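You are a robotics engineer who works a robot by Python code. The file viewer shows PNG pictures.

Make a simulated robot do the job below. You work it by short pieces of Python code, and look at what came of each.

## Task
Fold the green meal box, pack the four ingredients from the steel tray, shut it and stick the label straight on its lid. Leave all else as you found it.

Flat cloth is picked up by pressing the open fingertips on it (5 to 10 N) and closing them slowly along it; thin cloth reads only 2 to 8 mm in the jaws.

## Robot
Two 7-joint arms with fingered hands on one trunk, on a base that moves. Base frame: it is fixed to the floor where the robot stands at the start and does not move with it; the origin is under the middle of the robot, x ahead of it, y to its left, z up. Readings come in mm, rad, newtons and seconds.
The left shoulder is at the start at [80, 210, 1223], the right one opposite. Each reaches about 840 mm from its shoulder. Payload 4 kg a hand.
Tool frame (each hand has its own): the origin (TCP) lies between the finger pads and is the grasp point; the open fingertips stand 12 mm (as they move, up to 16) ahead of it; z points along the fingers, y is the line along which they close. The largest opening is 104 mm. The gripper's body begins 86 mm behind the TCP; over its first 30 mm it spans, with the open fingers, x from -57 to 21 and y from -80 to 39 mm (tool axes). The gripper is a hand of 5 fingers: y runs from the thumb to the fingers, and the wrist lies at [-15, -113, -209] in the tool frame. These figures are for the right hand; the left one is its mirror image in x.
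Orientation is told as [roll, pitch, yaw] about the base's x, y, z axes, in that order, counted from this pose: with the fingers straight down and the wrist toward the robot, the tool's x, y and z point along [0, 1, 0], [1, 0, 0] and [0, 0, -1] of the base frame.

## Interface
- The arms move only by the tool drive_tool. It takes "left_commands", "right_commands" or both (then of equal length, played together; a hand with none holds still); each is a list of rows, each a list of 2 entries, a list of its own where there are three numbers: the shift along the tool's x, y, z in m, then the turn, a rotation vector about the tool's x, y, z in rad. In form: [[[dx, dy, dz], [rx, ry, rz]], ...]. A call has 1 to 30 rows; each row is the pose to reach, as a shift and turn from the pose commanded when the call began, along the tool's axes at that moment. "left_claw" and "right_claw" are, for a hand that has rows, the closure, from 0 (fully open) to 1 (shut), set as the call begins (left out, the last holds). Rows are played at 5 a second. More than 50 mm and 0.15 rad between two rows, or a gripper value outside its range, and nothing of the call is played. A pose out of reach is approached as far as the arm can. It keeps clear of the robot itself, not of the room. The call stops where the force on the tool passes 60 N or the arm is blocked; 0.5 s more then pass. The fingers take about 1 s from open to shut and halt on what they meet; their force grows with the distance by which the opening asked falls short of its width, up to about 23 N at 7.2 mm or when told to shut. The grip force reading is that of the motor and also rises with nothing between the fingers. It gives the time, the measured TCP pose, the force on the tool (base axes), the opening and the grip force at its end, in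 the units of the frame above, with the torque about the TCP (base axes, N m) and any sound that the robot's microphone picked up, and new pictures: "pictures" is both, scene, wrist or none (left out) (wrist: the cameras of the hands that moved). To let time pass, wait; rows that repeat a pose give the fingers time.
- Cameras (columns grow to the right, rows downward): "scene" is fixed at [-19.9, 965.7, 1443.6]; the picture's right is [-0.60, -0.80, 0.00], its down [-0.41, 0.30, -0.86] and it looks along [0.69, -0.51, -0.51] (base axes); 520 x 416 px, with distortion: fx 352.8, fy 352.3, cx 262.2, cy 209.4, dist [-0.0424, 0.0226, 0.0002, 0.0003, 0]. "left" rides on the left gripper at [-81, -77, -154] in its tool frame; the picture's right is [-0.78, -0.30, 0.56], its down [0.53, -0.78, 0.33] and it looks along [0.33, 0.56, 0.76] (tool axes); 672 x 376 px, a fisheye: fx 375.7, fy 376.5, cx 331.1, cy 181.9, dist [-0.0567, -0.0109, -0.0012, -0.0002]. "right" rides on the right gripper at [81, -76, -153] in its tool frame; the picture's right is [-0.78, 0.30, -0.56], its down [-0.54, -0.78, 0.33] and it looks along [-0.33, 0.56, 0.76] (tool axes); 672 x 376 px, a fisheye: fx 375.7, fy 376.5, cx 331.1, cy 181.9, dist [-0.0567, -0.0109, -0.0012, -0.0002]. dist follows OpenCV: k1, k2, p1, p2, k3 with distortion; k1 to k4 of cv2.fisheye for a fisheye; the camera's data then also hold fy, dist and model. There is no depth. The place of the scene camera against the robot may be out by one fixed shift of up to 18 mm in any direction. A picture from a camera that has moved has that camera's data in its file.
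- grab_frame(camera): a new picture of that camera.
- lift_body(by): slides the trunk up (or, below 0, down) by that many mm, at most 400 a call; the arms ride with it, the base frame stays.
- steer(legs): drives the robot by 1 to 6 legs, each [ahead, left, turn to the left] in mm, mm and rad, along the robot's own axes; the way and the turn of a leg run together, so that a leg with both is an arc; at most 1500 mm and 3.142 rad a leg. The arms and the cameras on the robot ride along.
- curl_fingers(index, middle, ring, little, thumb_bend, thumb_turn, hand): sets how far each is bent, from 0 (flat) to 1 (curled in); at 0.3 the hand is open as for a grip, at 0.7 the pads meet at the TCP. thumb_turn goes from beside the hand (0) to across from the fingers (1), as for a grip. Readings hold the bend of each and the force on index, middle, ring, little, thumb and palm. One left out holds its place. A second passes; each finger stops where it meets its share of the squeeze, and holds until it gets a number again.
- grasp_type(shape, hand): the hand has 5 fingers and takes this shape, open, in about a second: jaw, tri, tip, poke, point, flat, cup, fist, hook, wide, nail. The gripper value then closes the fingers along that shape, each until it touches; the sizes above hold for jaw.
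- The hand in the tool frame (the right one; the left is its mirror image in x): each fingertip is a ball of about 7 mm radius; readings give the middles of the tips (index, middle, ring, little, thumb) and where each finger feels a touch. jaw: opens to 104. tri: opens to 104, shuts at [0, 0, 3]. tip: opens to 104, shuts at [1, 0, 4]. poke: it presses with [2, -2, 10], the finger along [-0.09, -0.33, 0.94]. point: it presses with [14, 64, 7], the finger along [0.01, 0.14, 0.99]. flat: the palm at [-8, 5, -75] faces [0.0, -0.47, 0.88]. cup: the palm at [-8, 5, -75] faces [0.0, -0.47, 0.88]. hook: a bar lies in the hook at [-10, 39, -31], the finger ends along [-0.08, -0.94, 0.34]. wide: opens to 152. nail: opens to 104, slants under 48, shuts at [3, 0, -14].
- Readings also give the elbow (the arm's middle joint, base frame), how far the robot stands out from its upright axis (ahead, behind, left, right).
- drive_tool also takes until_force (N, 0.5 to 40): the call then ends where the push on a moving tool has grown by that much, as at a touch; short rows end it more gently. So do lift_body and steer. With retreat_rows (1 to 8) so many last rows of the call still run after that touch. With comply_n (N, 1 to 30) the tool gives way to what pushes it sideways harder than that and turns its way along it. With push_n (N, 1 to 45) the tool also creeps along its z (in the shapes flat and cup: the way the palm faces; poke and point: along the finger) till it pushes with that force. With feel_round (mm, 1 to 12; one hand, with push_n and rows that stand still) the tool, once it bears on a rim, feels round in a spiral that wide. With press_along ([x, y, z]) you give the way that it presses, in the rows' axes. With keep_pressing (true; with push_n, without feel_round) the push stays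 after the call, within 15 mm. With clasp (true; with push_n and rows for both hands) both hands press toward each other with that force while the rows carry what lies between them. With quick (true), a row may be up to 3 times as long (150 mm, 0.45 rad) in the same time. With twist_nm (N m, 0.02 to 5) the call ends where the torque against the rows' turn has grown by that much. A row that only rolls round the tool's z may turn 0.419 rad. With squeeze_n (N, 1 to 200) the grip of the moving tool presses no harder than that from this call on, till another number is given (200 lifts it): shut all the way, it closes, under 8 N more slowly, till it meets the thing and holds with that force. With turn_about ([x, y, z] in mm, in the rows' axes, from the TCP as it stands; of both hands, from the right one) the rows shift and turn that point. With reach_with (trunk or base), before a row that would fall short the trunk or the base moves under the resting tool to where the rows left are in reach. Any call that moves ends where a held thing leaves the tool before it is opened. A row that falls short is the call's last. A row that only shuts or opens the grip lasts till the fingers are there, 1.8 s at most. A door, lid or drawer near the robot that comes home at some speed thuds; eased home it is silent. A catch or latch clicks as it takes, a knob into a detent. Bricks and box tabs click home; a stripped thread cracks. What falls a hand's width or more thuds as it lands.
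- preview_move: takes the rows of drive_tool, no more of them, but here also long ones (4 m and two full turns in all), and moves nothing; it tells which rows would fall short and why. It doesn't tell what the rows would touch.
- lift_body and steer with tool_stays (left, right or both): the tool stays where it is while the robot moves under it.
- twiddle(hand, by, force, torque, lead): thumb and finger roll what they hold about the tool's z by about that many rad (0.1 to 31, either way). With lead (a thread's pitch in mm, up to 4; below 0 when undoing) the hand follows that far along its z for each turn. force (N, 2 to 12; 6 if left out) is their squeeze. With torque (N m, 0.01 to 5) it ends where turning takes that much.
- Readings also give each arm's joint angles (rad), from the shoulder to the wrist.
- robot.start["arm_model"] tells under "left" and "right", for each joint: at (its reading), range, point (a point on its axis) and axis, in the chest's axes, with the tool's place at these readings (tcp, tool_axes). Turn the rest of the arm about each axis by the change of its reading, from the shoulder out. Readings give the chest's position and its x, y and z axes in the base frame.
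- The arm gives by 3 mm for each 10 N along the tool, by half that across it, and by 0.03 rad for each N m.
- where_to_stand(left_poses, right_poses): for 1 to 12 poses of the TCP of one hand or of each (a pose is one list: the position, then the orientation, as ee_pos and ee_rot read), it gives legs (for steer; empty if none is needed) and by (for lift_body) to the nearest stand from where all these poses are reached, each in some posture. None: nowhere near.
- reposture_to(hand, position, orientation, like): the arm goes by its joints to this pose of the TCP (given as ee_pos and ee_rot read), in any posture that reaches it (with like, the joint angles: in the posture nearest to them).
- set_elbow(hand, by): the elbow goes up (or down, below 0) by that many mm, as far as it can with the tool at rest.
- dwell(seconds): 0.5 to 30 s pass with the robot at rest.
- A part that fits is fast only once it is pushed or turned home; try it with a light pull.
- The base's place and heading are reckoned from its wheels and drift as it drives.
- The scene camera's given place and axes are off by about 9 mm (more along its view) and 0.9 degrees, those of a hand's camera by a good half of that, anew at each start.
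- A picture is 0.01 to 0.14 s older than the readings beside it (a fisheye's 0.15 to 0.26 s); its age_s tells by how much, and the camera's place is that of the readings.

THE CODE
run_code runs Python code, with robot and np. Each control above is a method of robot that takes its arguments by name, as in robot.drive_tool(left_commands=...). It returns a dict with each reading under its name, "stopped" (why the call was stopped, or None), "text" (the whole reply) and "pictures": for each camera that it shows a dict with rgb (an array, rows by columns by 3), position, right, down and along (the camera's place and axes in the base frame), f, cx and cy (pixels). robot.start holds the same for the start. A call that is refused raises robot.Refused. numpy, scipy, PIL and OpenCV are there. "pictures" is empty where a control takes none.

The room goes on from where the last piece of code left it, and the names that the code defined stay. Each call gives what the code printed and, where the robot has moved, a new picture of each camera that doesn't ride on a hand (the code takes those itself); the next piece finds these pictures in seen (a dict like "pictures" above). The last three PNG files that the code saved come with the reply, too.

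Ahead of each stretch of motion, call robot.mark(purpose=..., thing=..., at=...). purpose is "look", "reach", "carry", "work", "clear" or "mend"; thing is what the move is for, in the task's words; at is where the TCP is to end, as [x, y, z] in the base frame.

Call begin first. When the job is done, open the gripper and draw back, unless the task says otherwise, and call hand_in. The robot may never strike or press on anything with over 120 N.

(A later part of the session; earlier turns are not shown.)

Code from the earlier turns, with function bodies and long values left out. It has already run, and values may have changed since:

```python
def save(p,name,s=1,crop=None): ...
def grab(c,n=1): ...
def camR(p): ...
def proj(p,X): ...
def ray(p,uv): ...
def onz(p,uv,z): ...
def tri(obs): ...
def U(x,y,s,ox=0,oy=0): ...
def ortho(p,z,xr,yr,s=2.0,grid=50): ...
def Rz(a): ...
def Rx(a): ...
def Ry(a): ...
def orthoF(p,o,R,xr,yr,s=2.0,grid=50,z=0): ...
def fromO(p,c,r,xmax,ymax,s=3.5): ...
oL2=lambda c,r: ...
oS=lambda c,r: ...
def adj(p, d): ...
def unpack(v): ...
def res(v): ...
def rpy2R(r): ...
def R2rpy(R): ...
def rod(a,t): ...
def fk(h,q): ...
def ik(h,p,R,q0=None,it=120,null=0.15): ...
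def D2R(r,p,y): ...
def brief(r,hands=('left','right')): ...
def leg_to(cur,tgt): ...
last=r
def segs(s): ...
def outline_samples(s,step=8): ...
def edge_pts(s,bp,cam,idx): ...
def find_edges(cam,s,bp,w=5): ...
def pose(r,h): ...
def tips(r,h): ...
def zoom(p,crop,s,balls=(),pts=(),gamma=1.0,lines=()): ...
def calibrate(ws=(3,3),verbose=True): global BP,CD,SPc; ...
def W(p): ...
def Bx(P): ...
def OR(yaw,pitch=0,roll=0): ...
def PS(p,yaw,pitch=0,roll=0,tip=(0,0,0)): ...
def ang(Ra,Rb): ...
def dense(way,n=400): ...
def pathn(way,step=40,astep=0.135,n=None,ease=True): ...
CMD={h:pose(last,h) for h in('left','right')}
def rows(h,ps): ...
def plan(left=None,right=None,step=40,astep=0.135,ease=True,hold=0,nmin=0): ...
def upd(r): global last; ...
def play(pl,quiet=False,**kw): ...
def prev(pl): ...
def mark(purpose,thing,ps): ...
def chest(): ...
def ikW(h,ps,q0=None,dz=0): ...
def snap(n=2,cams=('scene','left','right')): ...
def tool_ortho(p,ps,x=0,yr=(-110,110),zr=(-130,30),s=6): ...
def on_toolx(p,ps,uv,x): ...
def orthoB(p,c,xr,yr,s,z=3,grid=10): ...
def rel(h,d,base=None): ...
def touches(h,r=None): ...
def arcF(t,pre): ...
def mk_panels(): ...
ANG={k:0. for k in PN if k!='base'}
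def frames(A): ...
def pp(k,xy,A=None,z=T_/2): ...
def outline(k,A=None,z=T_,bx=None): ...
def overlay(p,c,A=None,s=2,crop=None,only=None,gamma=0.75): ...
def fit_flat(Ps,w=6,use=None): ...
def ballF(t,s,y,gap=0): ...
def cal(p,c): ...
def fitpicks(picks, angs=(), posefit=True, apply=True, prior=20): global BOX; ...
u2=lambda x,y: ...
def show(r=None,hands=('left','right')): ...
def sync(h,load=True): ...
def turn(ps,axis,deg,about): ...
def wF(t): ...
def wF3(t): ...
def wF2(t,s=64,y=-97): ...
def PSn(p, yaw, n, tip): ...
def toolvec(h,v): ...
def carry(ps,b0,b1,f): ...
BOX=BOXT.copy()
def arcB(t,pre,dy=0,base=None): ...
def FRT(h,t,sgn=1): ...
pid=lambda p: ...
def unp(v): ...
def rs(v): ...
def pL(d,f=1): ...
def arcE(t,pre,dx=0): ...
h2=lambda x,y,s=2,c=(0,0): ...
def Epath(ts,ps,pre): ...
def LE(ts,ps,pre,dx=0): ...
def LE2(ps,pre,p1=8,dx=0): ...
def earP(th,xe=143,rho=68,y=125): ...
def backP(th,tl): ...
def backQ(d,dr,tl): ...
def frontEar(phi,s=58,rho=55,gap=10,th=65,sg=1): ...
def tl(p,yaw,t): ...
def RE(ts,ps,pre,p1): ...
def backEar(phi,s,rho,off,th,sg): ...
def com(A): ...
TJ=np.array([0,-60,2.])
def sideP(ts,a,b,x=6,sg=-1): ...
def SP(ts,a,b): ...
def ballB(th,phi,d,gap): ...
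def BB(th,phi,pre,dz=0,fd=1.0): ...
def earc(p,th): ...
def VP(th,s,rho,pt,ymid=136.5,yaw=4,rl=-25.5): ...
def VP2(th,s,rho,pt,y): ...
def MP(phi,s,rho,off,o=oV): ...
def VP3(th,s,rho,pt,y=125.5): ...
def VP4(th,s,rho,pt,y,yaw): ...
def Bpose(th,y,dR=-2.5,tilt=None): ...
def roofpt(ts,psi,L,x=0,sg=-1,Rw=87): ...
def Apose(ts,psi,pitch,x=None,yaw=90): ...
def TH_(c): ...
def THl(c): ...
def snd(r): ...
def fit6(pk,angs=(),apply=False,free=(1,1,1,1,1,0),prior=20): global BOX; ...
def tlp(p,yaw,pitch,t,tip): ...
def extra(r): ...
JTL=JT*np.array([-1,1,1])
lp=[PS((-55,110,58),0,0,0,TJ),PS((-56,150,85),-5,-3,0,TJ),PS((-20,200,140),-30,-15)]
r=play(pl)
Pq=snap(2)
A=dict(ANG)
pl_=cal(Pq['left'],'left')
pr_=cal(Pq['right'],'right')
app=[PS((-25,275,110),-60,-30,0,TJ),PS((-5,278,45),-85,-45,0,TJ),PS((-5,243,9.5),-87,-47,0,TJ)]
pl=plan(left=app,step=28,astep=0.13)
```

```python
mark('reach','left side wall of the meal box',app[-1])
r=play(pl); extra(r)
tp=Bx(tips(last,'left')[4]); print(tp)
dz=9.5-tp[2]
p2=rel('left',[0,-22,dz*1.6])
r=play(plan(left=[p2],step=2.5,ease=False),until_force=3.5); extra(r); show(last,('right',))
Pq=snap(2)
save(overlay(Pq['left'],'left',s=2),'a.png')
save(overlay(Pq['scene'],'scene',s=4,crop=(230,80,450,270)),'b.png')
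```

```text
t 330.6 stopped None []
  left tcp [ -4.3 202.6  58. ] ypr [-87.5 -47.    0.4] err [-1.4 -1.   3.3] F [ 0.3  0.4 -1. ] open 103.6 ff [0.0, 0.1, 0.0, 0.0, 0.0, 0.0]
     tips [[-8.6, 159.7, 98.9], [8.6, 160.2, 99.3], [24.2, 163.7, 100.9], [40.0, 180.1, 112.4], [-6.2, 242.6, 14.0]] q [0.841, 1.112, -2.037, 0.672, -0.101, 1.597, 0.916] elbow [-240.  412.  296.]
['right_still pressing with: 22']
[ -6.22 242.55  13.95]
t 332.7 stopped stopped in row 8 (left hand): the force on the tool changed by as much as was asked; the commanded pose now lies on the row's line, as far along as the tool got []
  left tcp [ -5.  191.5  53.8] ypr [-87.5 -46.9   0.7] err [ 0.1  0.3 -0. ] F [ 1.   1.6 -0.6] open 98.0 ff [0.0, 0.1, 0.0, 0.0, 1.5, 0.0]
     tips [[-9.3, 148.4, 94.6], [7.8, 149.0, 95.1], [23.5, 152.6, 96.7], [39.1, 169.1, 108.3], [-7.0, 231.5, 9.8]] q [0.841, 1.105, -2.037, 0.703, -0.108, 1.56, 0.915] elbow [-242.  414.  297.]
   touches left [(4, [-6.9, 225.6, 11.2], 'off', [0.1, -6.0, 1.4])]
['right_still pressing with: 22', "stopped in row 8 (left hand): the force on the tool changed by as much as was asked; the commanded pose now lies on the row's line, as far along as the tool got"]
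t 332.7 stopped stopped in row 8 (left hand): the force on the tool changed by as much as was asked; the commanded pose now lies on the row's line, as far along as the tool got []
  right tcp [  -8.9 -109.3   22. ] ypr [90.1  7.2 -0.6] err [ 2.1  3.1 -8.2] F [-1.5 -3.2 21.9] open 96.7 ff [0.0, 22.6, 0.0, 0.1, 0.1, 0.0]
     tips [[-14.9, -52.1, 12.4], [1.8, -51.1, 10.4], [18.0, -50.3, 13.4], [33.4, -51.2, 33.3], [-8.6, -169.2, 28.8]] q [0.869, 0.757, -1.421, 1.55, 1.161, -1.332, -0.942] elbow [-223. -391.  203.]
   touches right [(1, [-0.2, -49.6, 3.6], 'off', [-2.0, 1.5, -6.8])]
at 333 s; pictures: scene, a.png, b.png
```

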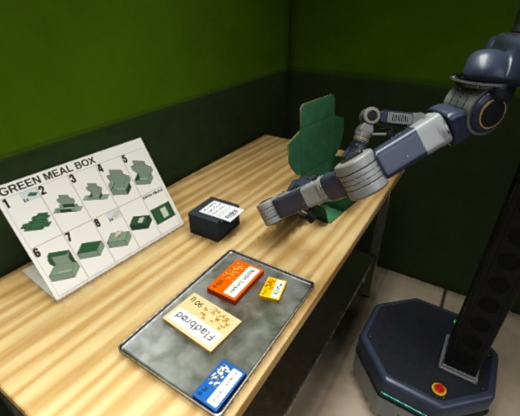

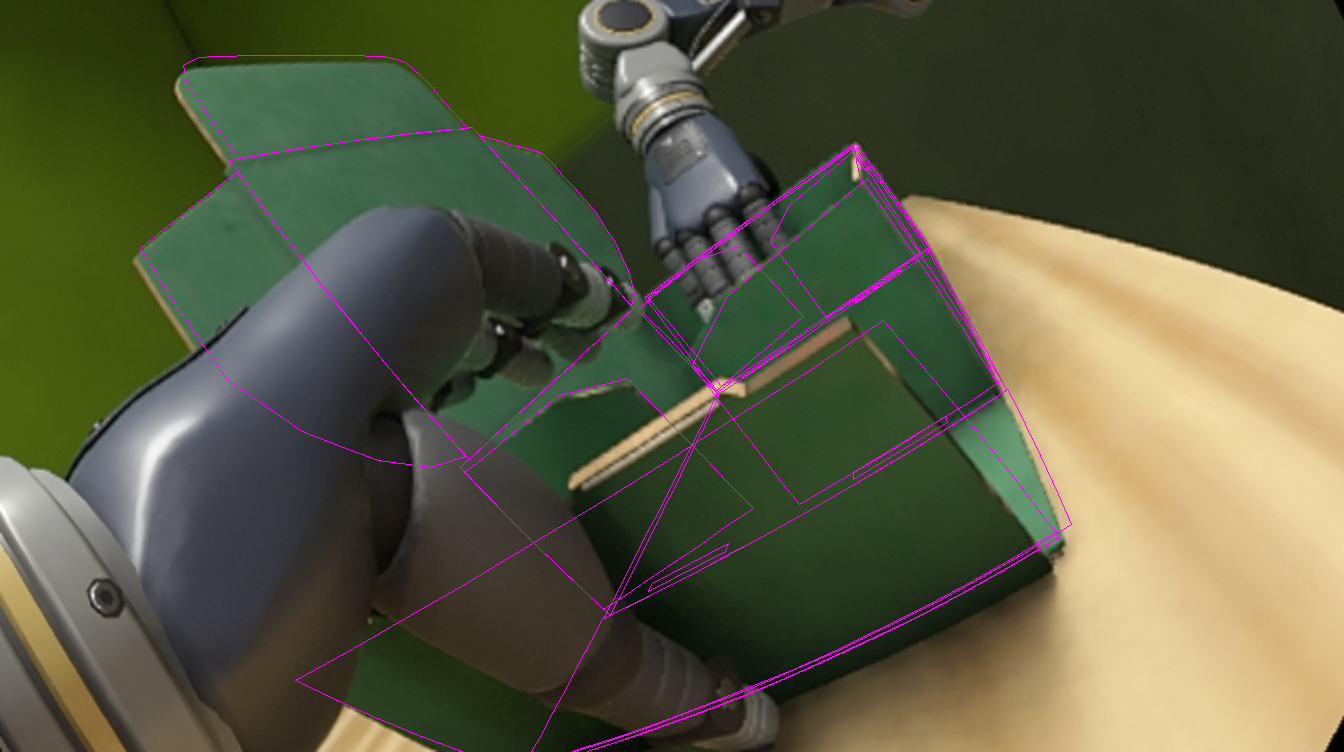

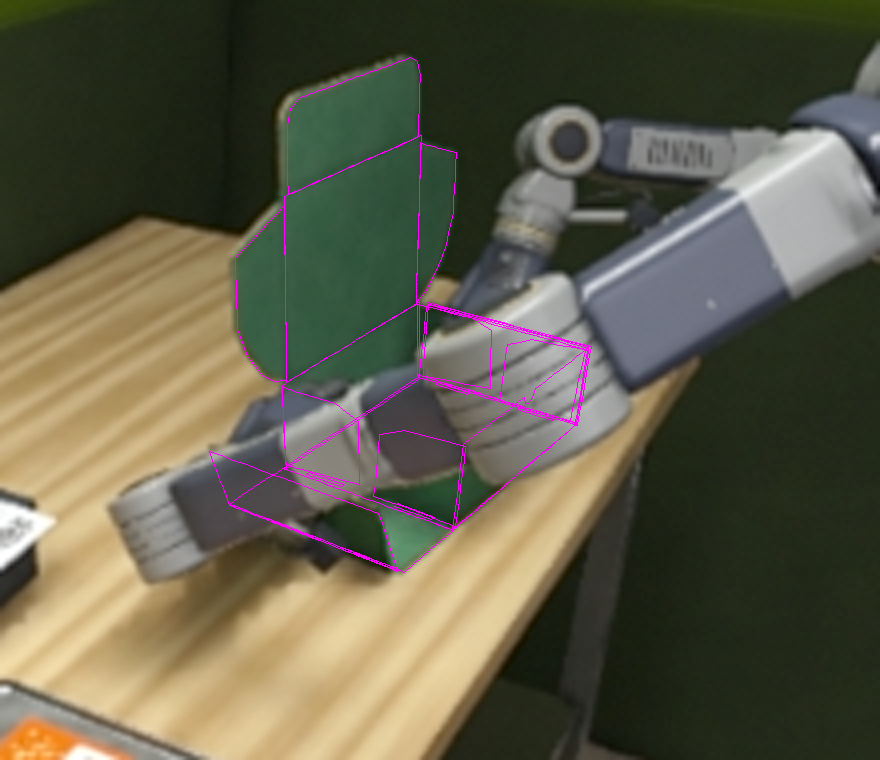

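```python
sync('left',False)
tW=tips(last,'left')[4]; offL=CMD['left'][1].T@(tW-CMD['left'][0]); print(offL)
def arcL(a,R,pitch,x=-7,yaw=-88,tip=None):
    a=np.radians(a); return PS((x,128+R*np.cos(a),1.5+R*np.sin(a)),yaw,pitch,0,offL if tip is None else tip)
path=[arcL(4.8,101,-47),arcL(12,100,-47),arcL(22,99.3,-47),arcL(32,98.5,-48),arcL(42,97.8,-49),arcL(52,97,-50),arcL(61,96.3,-50)]
pl=plan(left=path,step=9,astep=0.1); print(len(pl['left'])); prev(pl)
mark('work','left side wall of the meal box',path[-1])
r=play(pl); extra(r); show(last,('right',))
Pq=snap(2)
ANG.update(sideL=58,topL=25,inL=42)
save(overlay(Pq['left'],'left',s=2),'a.png')
save(overlay(Pq['right'],'right',s=2),'c.png')
```

```text
[ -0.2 -59.5   0.8]
13
13 rows: every row is in reach
t 337.9 stopped None []
  left tcp [ -5.5 137.4 133.3] ypr [-88.1 -49.7  -0.2] err [-0.   0.3  1.5] F [0.5 3.3 3.6] open 94.5 ff [0.0, 0.0, 0.0, 0.0, 4.8, 0.0]
     tips [[-10.4, 96.5, 176.2], [6.8, 96.7, 176.5], [22.5, 100.0, 177.9], [38.7, 116.6, 188.5], [-7.2, 172.1, 89.4]] q [0.915, 1.227, -1.99, 1.066, -0.08, 1.367, 1.054] elbow [-255.  433.  328.]
   touches left [(4, [-7.0, 169.0, 85.7], 'off', [0.2, -3.1, -3.7])]
['right_still pressing with: 22']
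t 337.9 stopped None []
  right tcp [  -8.9 -109.7   22.1] ypr [90.1  7.2 -0.7] err [ 2.1  2.7 -8.1] F [-1.1 -4.3 22.5] open 96.7 ff [0.0, 22.2, 0.0, 0.0, 0.0, 0.1]
     tips [[-14.9, -52.5, 12.5], [1.8, -51.5, 10.5], [18.0, -50.8, 13.6], [33.4, -51.6, 33.5], [-8.6, -169.6, 28.9]] q [0.869, 0.757, -1.421, 1.55, 1.161, -1.332, -0.942] elbow [-223. -391.  203.]
   touches right [(1, [-0.5, -49.3, 2.4], 'off', [-2.3, 2.2, -8.2])]
at 338 s; pictures: scene, a.png, c.png
```

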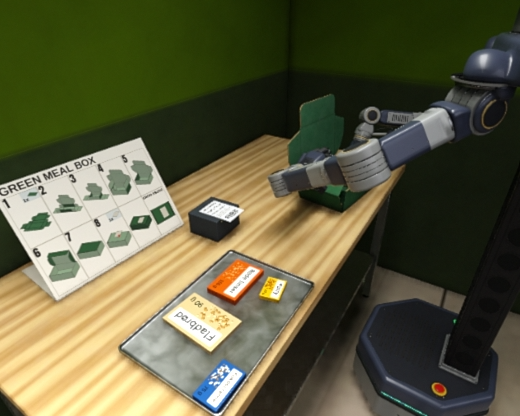

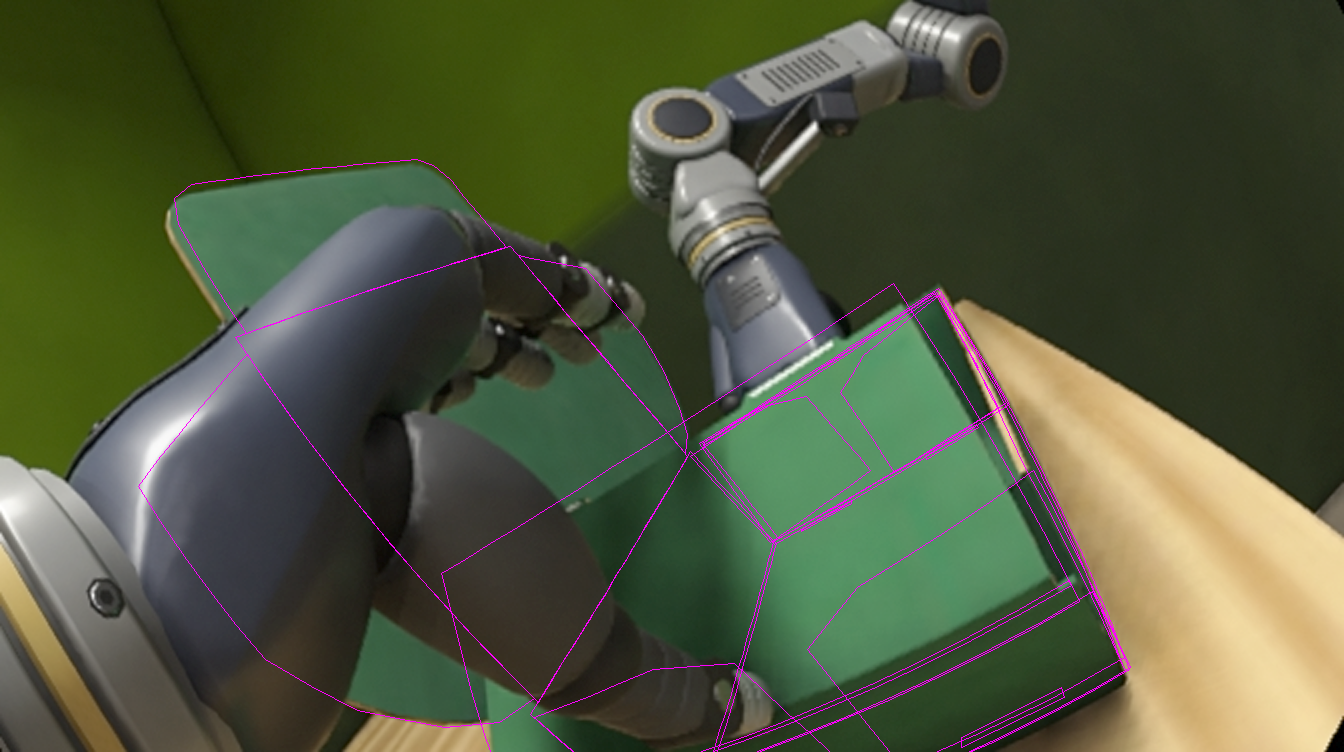

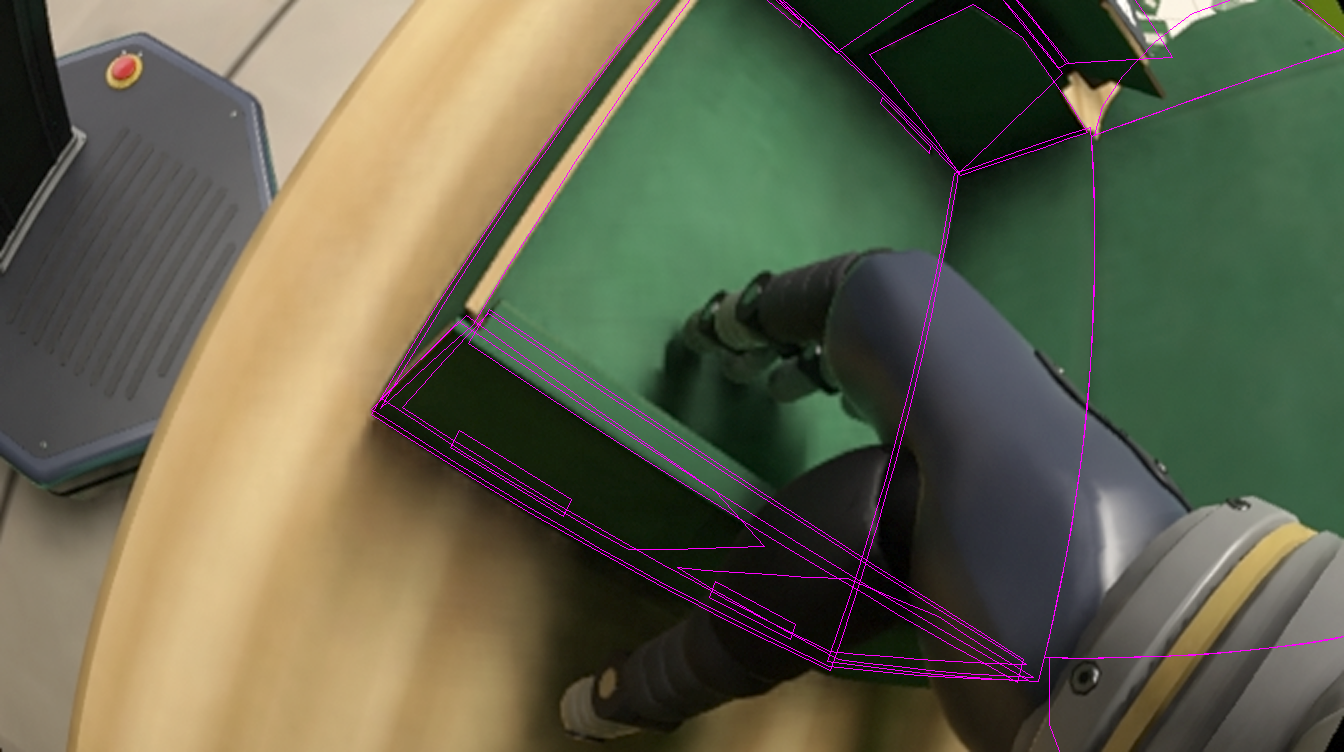

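```python
def faceL(ts,a,pitch,x=-7,yaw=-88,b=-9): return PS(sideP(ts,a,b,x,1),yaw,pitch,0,offL)
print(sideP(87,74,-9,-7,1))
path=[arcL(46,99.5,-50),arcL(31,104,-50),arcL(18,102,-50),arcL(18,86,-50),faceL(38,78,-50),faceL(52,77,-50),faceL(66,76,-50),faceL(78,75,-50),faceL(88,74,-50)]
pl=plan(left=path,step=13,astep=0.1); print(len(pl['left'])); prev(pl)
mark('work','left side wall of the meal box',path[-1])
r=play(pl); extra(r); show(last,('right',))
Pq=snap(2)
ANG.update(sideL=88,topL=20,inL=45,ebL=90)
save(overlay(Pq['left'],'left',s=2),'a.png')
save(overlay(Pq['right'],'right',s=2),'c.png')
```

```text
[ -7.   140.86  74.93]
15
15 rows: every row is in reach
t 343.4 stopped None []
  left tcp [ -5.5 105.8 129.5] ypr [-88.  -47.3  -0.3] err [-0.   3.8  8.3] F [-1.1  3.5 17.2] open 90.5 ff [0.0, 0.0, 0.0, 0.0, 20.6, 0.0]
     tips [[-10.3, 63.2, 170.7], [6.9, 63.4, 171.0], [22.6, 66.7, 172.4], [38.8, 82.9, 183.7], [-6.1, 130.7, 96.9]] q [0.878, 1.232, -1.995, 1.134, -0.087, 1.25, 1.065] elbow [-242.  431.  331.]
   touches left [(4, [-6.1, 129.1, 89.9], 'off', [0.0, -1.6, -6.9])]
['right_still pressing with: 22']
t 343.4 stopped None []
  right tcp [  -8.7 -114.7   21.5] ypr [89.5  7.6 -0.7] err [ 2.3 -2.3 -8.7] F [ 0.9 -8.5 24.4] open 93.3 ff [0.0, 22.3, 0.0, 0.0, 1.8, 0.1]
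     tips [[-14.1, -57.5, 11.5], [2.6, -56.6, 9.5], [18.8, -56.1, 12.6], [34.1, -56.9, 32.5], [-9.4, -171.4, 27.2]] q [0.869, 0.761, -1.419, 1.548, 1.154, -1.332, -0.937] elbow [-222. -393.  203.]
   touches right [(1, [-0.2, -55.1, 1.1], 'off', [-2.8, 1.5, -8.4]), (4, [-15.1, -138.5, 83.5], 'off', [-5.7, 32.9, 56.4])]
at 343 s; pictures: scene, a.png, c.png
```

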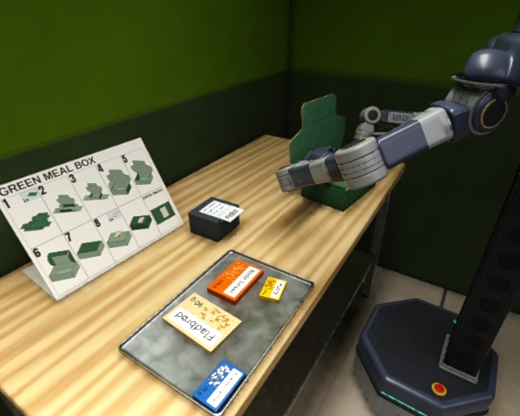

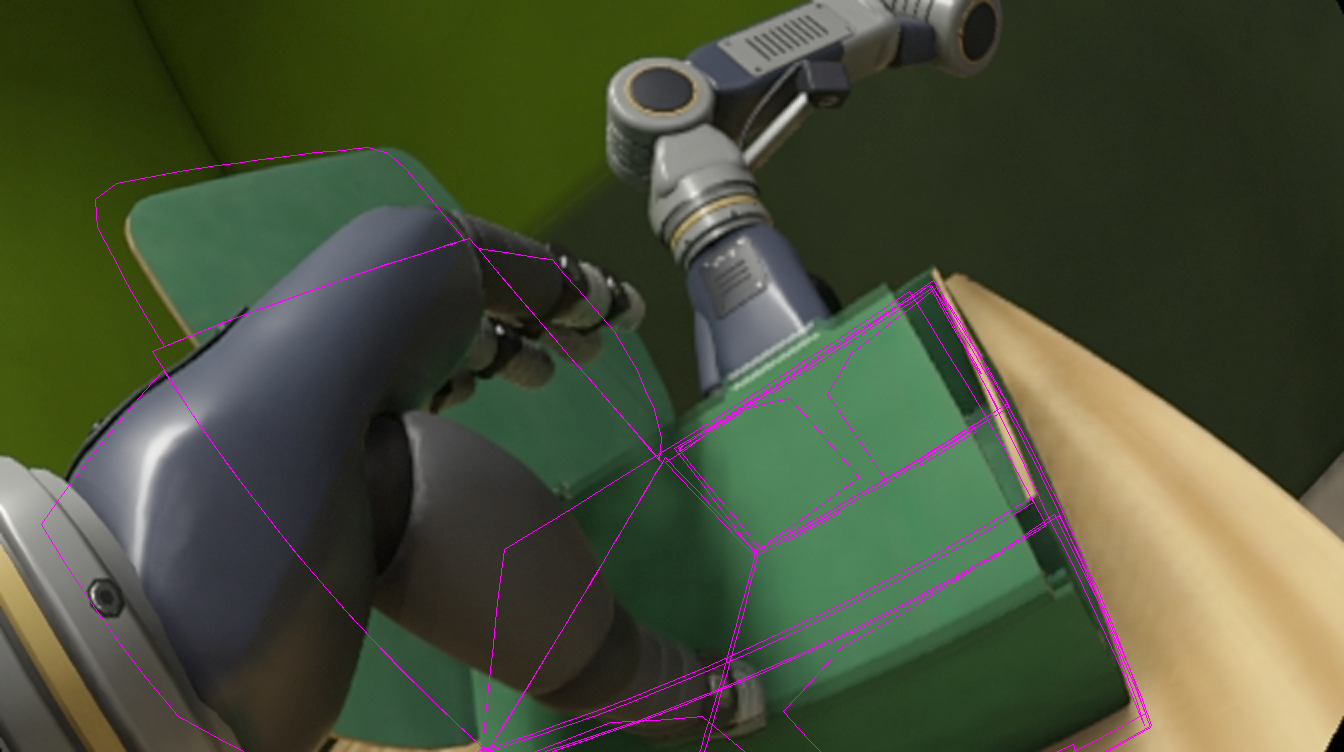

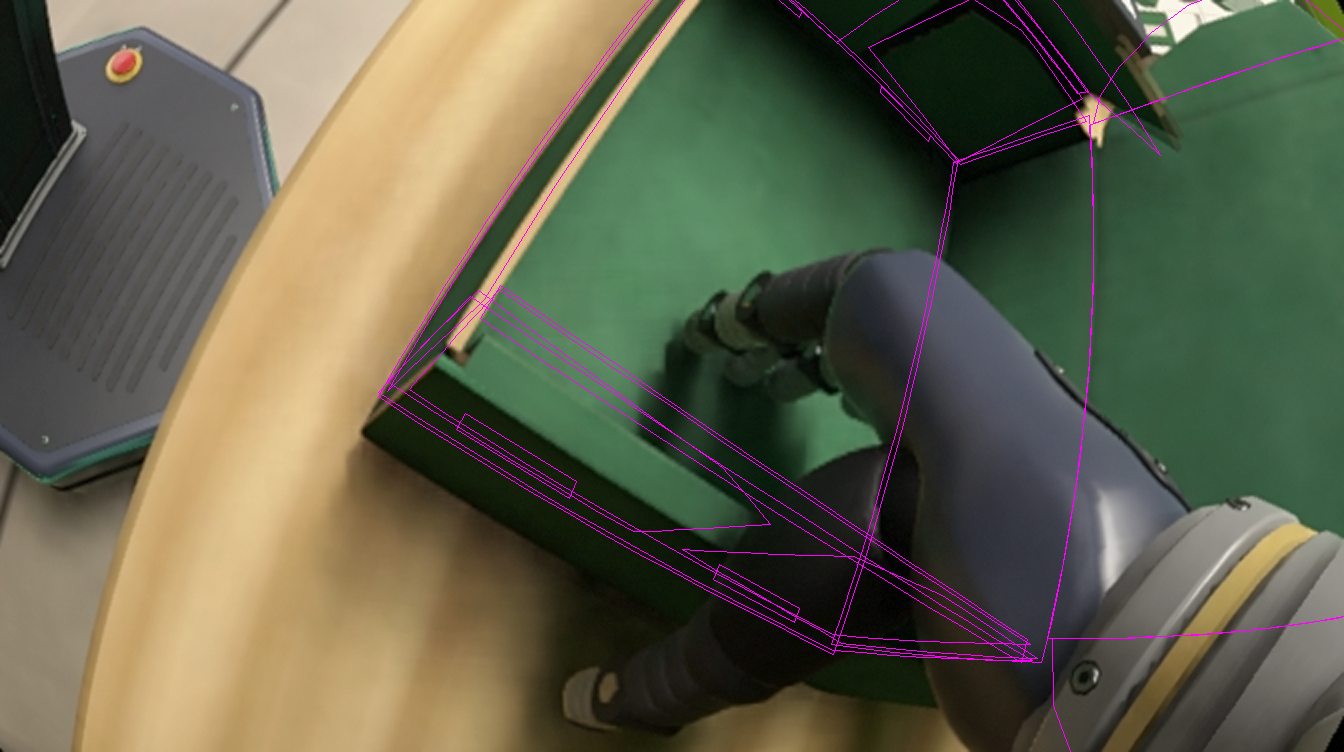

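```python
ANG.update(sideL=78,topL=30,inL=40)
pk=[('right',Pq['right'],'base',(-87.5,-128),0,h2(361,431)),('right',Pq['right'],'front',(-169.4,-125),1.5,h2(455,350)),('right',Pq['right'],'back',(170,125),1.5,h2(1099,142)),
    ('left',Pq['left'],'base',(-87.5,128),0,h2(1128,702)),('left',Pq['left'],'front',(-169.4,125),1.5,h2(1028,494)),('left',Pq['left'],'front',(-169.4,-125),1.5,h2(936,272)),
    ('left',Pq['left'],'sideL',(-87.5,211.5),0,h2(1072,594)),('left',Pq['left'],'inL',(-81,298),0,h2(888,285)),('right',Pq['right'],'inL',(81,298),1.5,h2(1177,146))]
v=fit6(pk,angs=('front','back','sideL','inL'),apply=True,free=(1,1,1,1,0,0))
show(); print(pp('sideL',(0,211.5),z=0),pp('topL',(0,218.5),z=0),pp('inL',(0,298),z=0))
save(overlay(Pq['left'],'left',s=2),'a.png')
```

```text
dx,dy,yaw,roll,pitch,dz [  2.73 -11.57  -0.74   0.2    0.     0.  ] {'front': 90.1, 'back': 82.4, 'sideL': 70.5, 'inL': 45.5} res [1.5 3.1 0.4 6.  1.3 5.1 5.5 4.1 9.4]
t 343.4 stopped None []
  left tcp [ -9.8 117.3 129.5] ypr [-87.3 -47.3  -0.3] err [-0.1  3.8  8.3] F [-1.2  3.5 17.2] open 90.5 ff [0.0, 0.0, 0.0, 0.0, 20.6, 0.0]
     tips [[-14.0, 74.6, 170.7], [3.2, 75.0, 171.0], [18.9, 78.6, 172.4], [34.8, 94.9, 183.7], [-10.7, 142.2, 96.9]] q [0.878, 1.232, -1.995, 1.134, -0.087, 1.25, 1.065] elbow [-251.  439.  331.]
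   touches left [(4, [-10.6, 140.6, 89.9], 'off', [0.0, -1.6, -6.9])]
  right tcp [ -10.1 -103.2   21.5] ypr [90.3  7.6 -0.7] err [ 2.3 -2.2 -8.7] F [ 1.  -8.5 24.4] open 93.3 ff [0.0, 22.3, 0.0, 0.0, 1.8, 0.1]
     tips [[-16.3, -46.1, 11.5], [0.4, -45.1, 9.5], [16.6, -44.3, 12.6], [31.9, -45.0, 32.5], [-10.0, -160.0, 27.2]] q [0.869, 0.761, -1.419, 1.548, 1.154, -1.332, -0.937] elbow [-220. -384.  203.]
   touches right [(1, [-2.4, -43.6, 1.1], 'off', [-2.8, 1.5, -8.4]), (4, [-16.2, -127.1, 83.5], 'off', [-6.1, 32.8, 56.4])]
[  0.   157.29  79.71] [  0.   156.07  87.37] [  0.    89.52 132.78]
at 343 s; pictures: a.png
```

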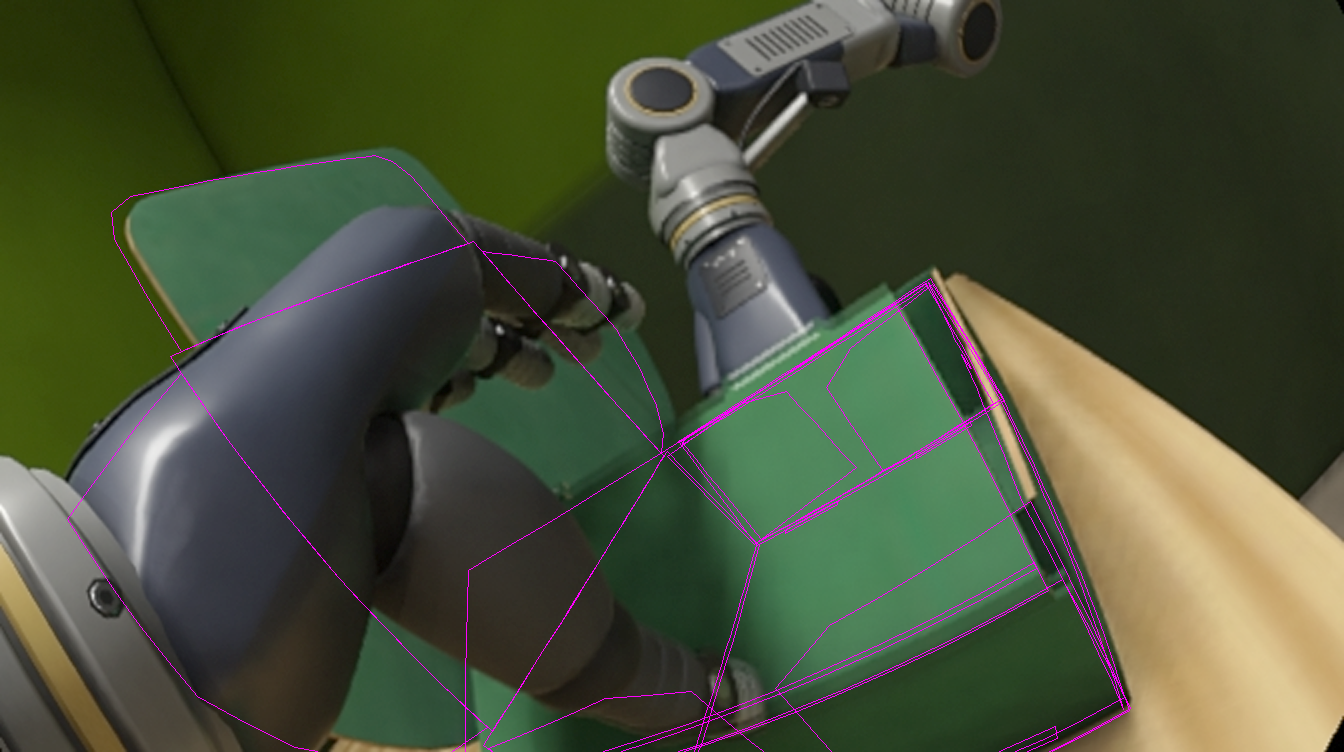

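```python
path=[arcL(72,98,-50),arcL(62,102,-50),arcL(45,108,-50),arcL(22,112,-50)]
pl=plan(left=path,step=13,astep=0.1); print(len(pl['left']))
mark('mend','left side wall of the meal box',path[-1])
r=play(pl); extra(r); show(last,('right',))
Pq=snap(2)
ANG.update(sideL=35,topL=25,inL=42)
save(overlay(Pq['left'],'left',s=2),'a.png')
save(overlay(Pq['right'],'right',s=2),'c.png')
```

```text
10
t 346.0 stopped None []
  left tcp [ -5.2 193.8  87.1] ypr [-88.  -50.1  -0.1] err [ 0.3 -0.5 -2.4] F [-0.6  0.2  0.7] open 104.1 ff [0.2, 0.0, 0.0, 0.2, 0.1, 0.0]
     tips [[-10.0, 153.2, 130.3], [7.2, 153.5, 130.6], [22.9, 156.9, 132.0], [39.0, 173.7, 142.5], [-5.7, 230.6, 39.9]] q [0.838, 1.133, -1.979, 0.745, -0.105, 1.592, 0.979] elbow [-248.  425.  301.]
['right_still pressing with: 22']
t 346.0 stopped None []
  right tcp [ -9.4 -98.   21.4] ypr [90.7  6.9 -0.8] err [ 3.   3.  -8.8] F [ 0.3 -1.7 20.4] open 92.1 ff [0.0, 18.6, 0.1, 0.0, 3.7, 0.0]
     tips [[-15.9, -40.8, 12.0], [0.9, -35.8, 10.6], [16.9, -38.7, 13.2], [32.3, -39.5, 33.2], [-8.0, -153.1, 26.2]] q [0.869, 0.756, -1.421, 1.548, 1.161, -1.328, -0.946] elbow [-219. -383.  203.]
   touches right [(1, [-1.8, -34.0, 3.0], 'off', [-2.7, 1.8, -7.6]), (4, [-17.1, -122.1, 85.1], 'off', [-9.1, 31.0, 58.9])]
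at 346 s; pictures: scene, a.png, c.png
```

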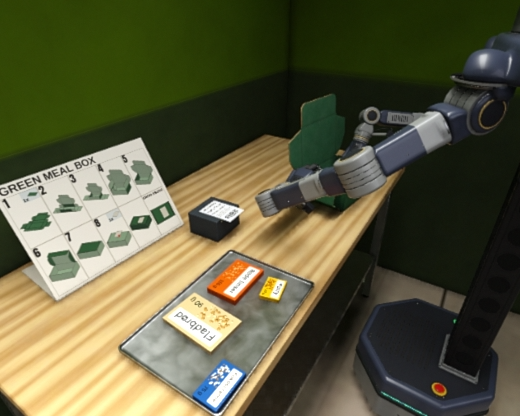

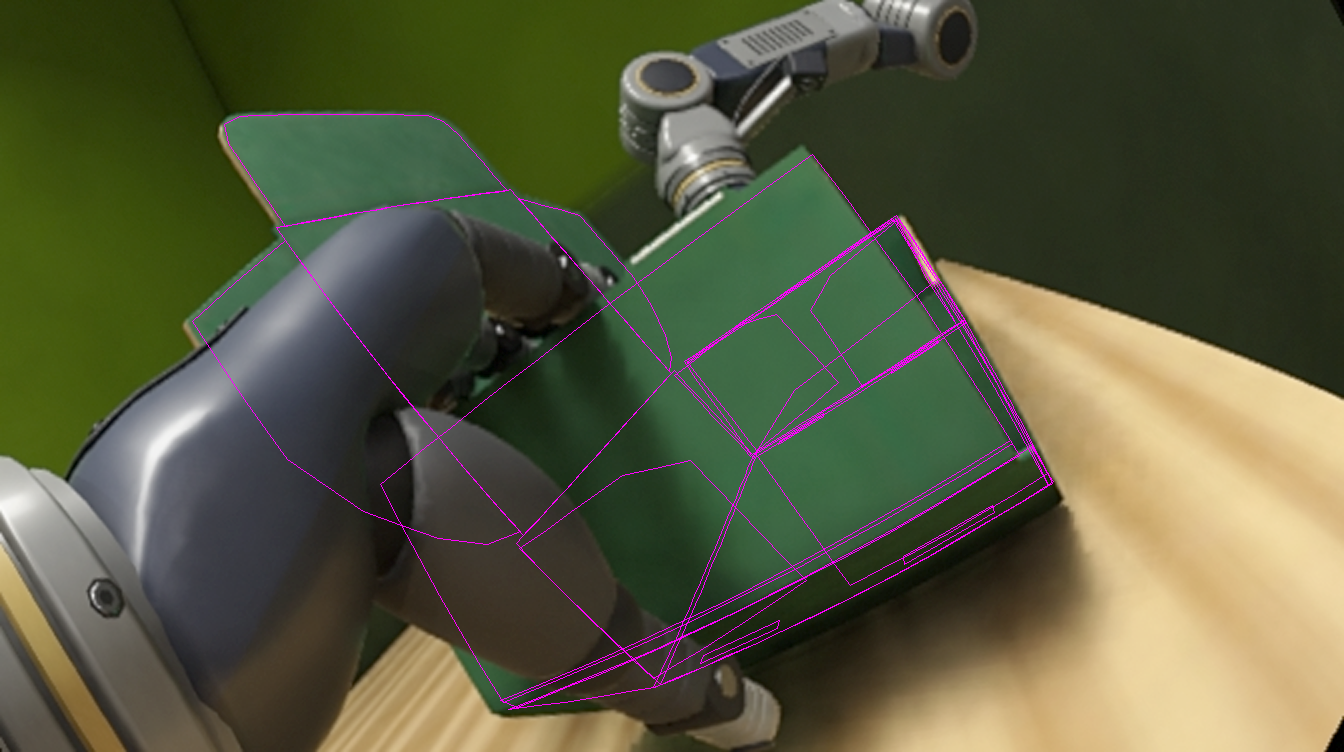

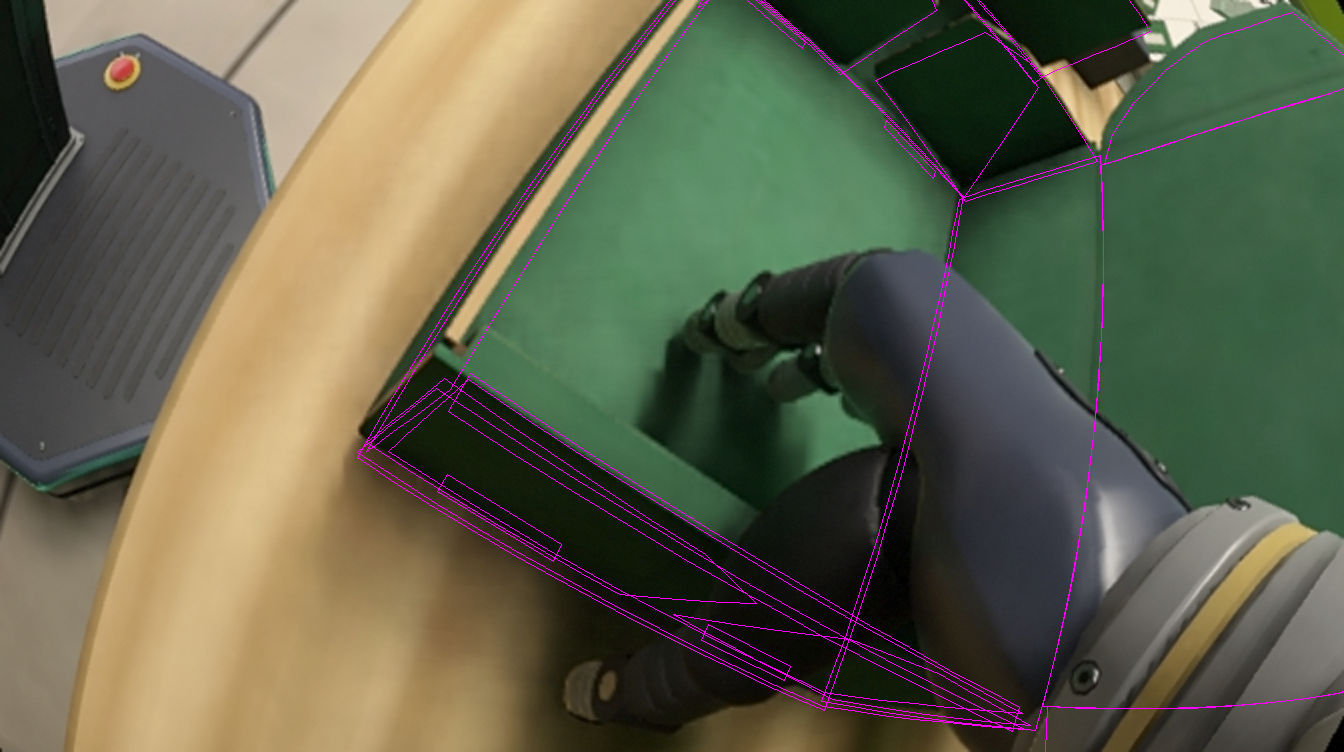

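```python
pk=[('right',Pq['right'],'base',(-87.5,-128),0,h2(359,428)),('right',Pq['right'],'front',(-169.4,-125),1.5,h2(452,337)),('right',Pq['right'],'back',(170,125),1.5,h2(1098,146)),
    ('left',Pq['left'],'base',(-87.5,128),0,h2(1062,503)),('left',Pq['left'],'front',(-169.4,125),1.5,h2(934,282)),('left',Pq['left'],'front',(-169.4,-125),1.5,h2(900,216)),
    ('left',Pq['left'],'sideL',(-87.5,211.5),0,h2(1031,452)),('left',Pq['left'],'inL',(-81,298),0,h2(803,146)),('left',Pq['left'],'sideL',(87.5,211.5),0,h2(510,714))]
v=fit6(pk,angs=('front','back','sideL','inL'),apply=True,free=(1,1,1,0,0,0))
show(); print(pp('sideL',(0,211.5),z=0),pp('topL',(0,218.5),z=0),pp('inL',(0,298),z=0))
save(overlay(Pq['left'],'left',s=2),'a.png')
```

```text
dx,dy,yaw,roll,pitch,dz [-1.66  6.13 -0.61  0.    0.    0.  ] {'front': 90.4, 'back': 84.3, 'sideL': 38.0, 'inL': 44.0} res [0.9 0.4 0.  3.  0.7 0.4 0.9 0.7 5.1]
t 346.0 stopped None []
  left tcp [ -5.5 187.6  87.1] ypr [-87.4 -50.1  -0.1] err [ 0.3 -0.5 -2.4] F [-0.6  0.2  0.7] open 104.1 ff [0.2, 0.0, 0.0, 0.2, 0.1, 0.0]
     tips [[-9.9, 147.0, 130.3], [7.3, 147.5, 130.6], [23.0, 151.0, 132.0], [38.9, 167.9, 142.5], [-6.4, 224.4, 39.9]] q [0.838, 1.133, -1.979, 0.745, -0.105, 1.592, 0.979] elbow [-251.  416.  301.]
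  right tcp [  -6.6 -104.2   21.4] ypr [91.3  6.9 -0.8] err [ 3.   3.1 -8.8] F [ 0.4 -1.7 20.4] open 92.1 ff [0.0, 18.6, 0.1, 0.0, 3.7, 0.0]
     tips [[-13.8, -47.0, 12.0], [3.0, -41.9, 10.6], [19.1, -44.6, 13.2], [34.4, -45.3, 33.2], [-4.7, -159.3, 26.2]] q [0.869, 0.756, -1.421, 1.548, 1.161, -1.328, -0.946] elbow [-213. -391.  203.]
   touches right [(1, [0.3, -40.2, 3.0], 'off', [-2.7, 1.7, -7.6]), (4, [-14.1, -128.3, 85.1], 'off', [-9.5, 30.9, 58.9])]
[  0.   194.72  51.73] [  0.   198.31  58.47] [  0.   175.2  135.63]
at 346 s; pictures: a.png
```

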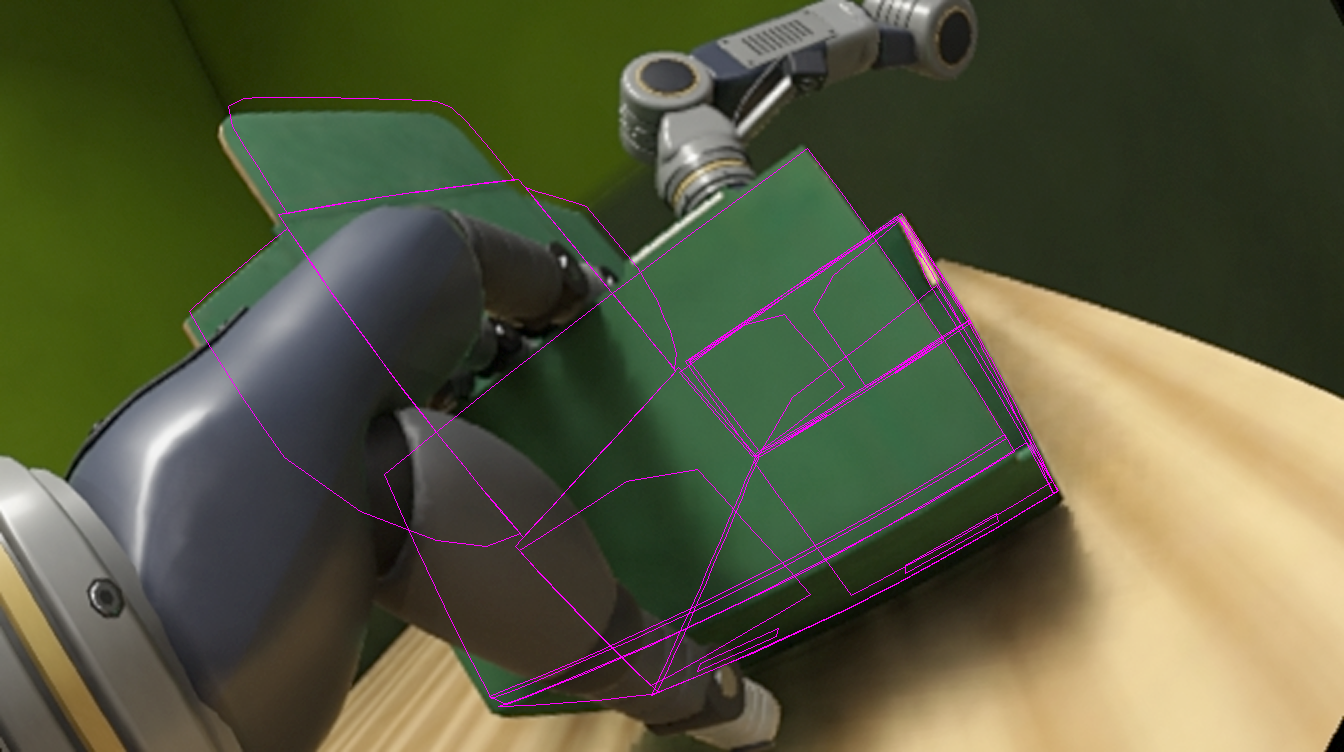

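```python
path=[PS((-5,205,35),-88,-50,0,offL),faceL(37,72,-50,x=-5,b=-10),faceL(50,73,-50,x=-5),faceL(64,74,-50,x=-5),faceL(77,74,-50,x=-5),faceL(89,74,-50,x=-5)]
pl=plan(left=path,step=7,astep=0.1); print(len(pl['left']))
mark('work','left side wall of the meal box',path[-1])
r=play(pl,until_force=7); extra(r); show(last,('right',))
Pq=snap(2)
ANG.update(sideL=88,ebL=90)
save(overlay(Pq['left'],'left',s=2),'a.png')
save(overlay(Pq['right'],'right',s=2),'c.png')
```

```text
17
t 350.9 stopped None []
  left tcp [ -3.   99.8 122.1] ypr [-88.  -50.   -0.1] err [ 0.5 -0.9  0.7] F [ 0.3  2.2 -1.2] open 95.4 ff [0.0, 0.1, 0.0, 0.0, 1.7, 0.1]
     tips [[-7.7, 59.2, 165.2], [9.5, 59.5, 165.6], [25.2, 62.9, 166.9], [41.1, 79.1, 178.6], [-4.3, 135.8, 77.3]] q [0.829, 1.18, -1.969, 1.063, -0.086, 1.297, 1.044] elbow [-245.  417.  318.]
   touches left [(4, [-5.1, 129.0, 77.2], 'off', [-0.8, -6.9, -0.1])]
['right_still pressing with: 22']
t 350.9 stopped None []
  right tcp [  -6.8 -103.6   21.6] ypr [91.6  6.8 -0.6] err [ 2.8  3.6 -8.6] F [ 0.1 -1.6 22.4] open 93.7 ff [0.1, 18.9, 0.1, 0.1, 5.8, 0.0]
     tips [[-14.2, -46.5, 12.4], [3.1, -46.0, 10.6], [18.6, -44.0, 13.5], [34.0, -44.6, 33.4], [-5.0, -160.0, 26.9]] q [0.869, 0.754, -1.421, 1.548, 1.162, -1.326, -0.949] elbow [-215. -391.  202.]
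   touches right [(1, [-0.1, -44.9, 2.8], 'off', [-3.1, 1.1, -7.8]), (4, [-12.5, -128.4, 85.3], 'off', [-7.4, 31.6, 58.4])]
at 351 s; pictures: scene, a.png, c.png
```

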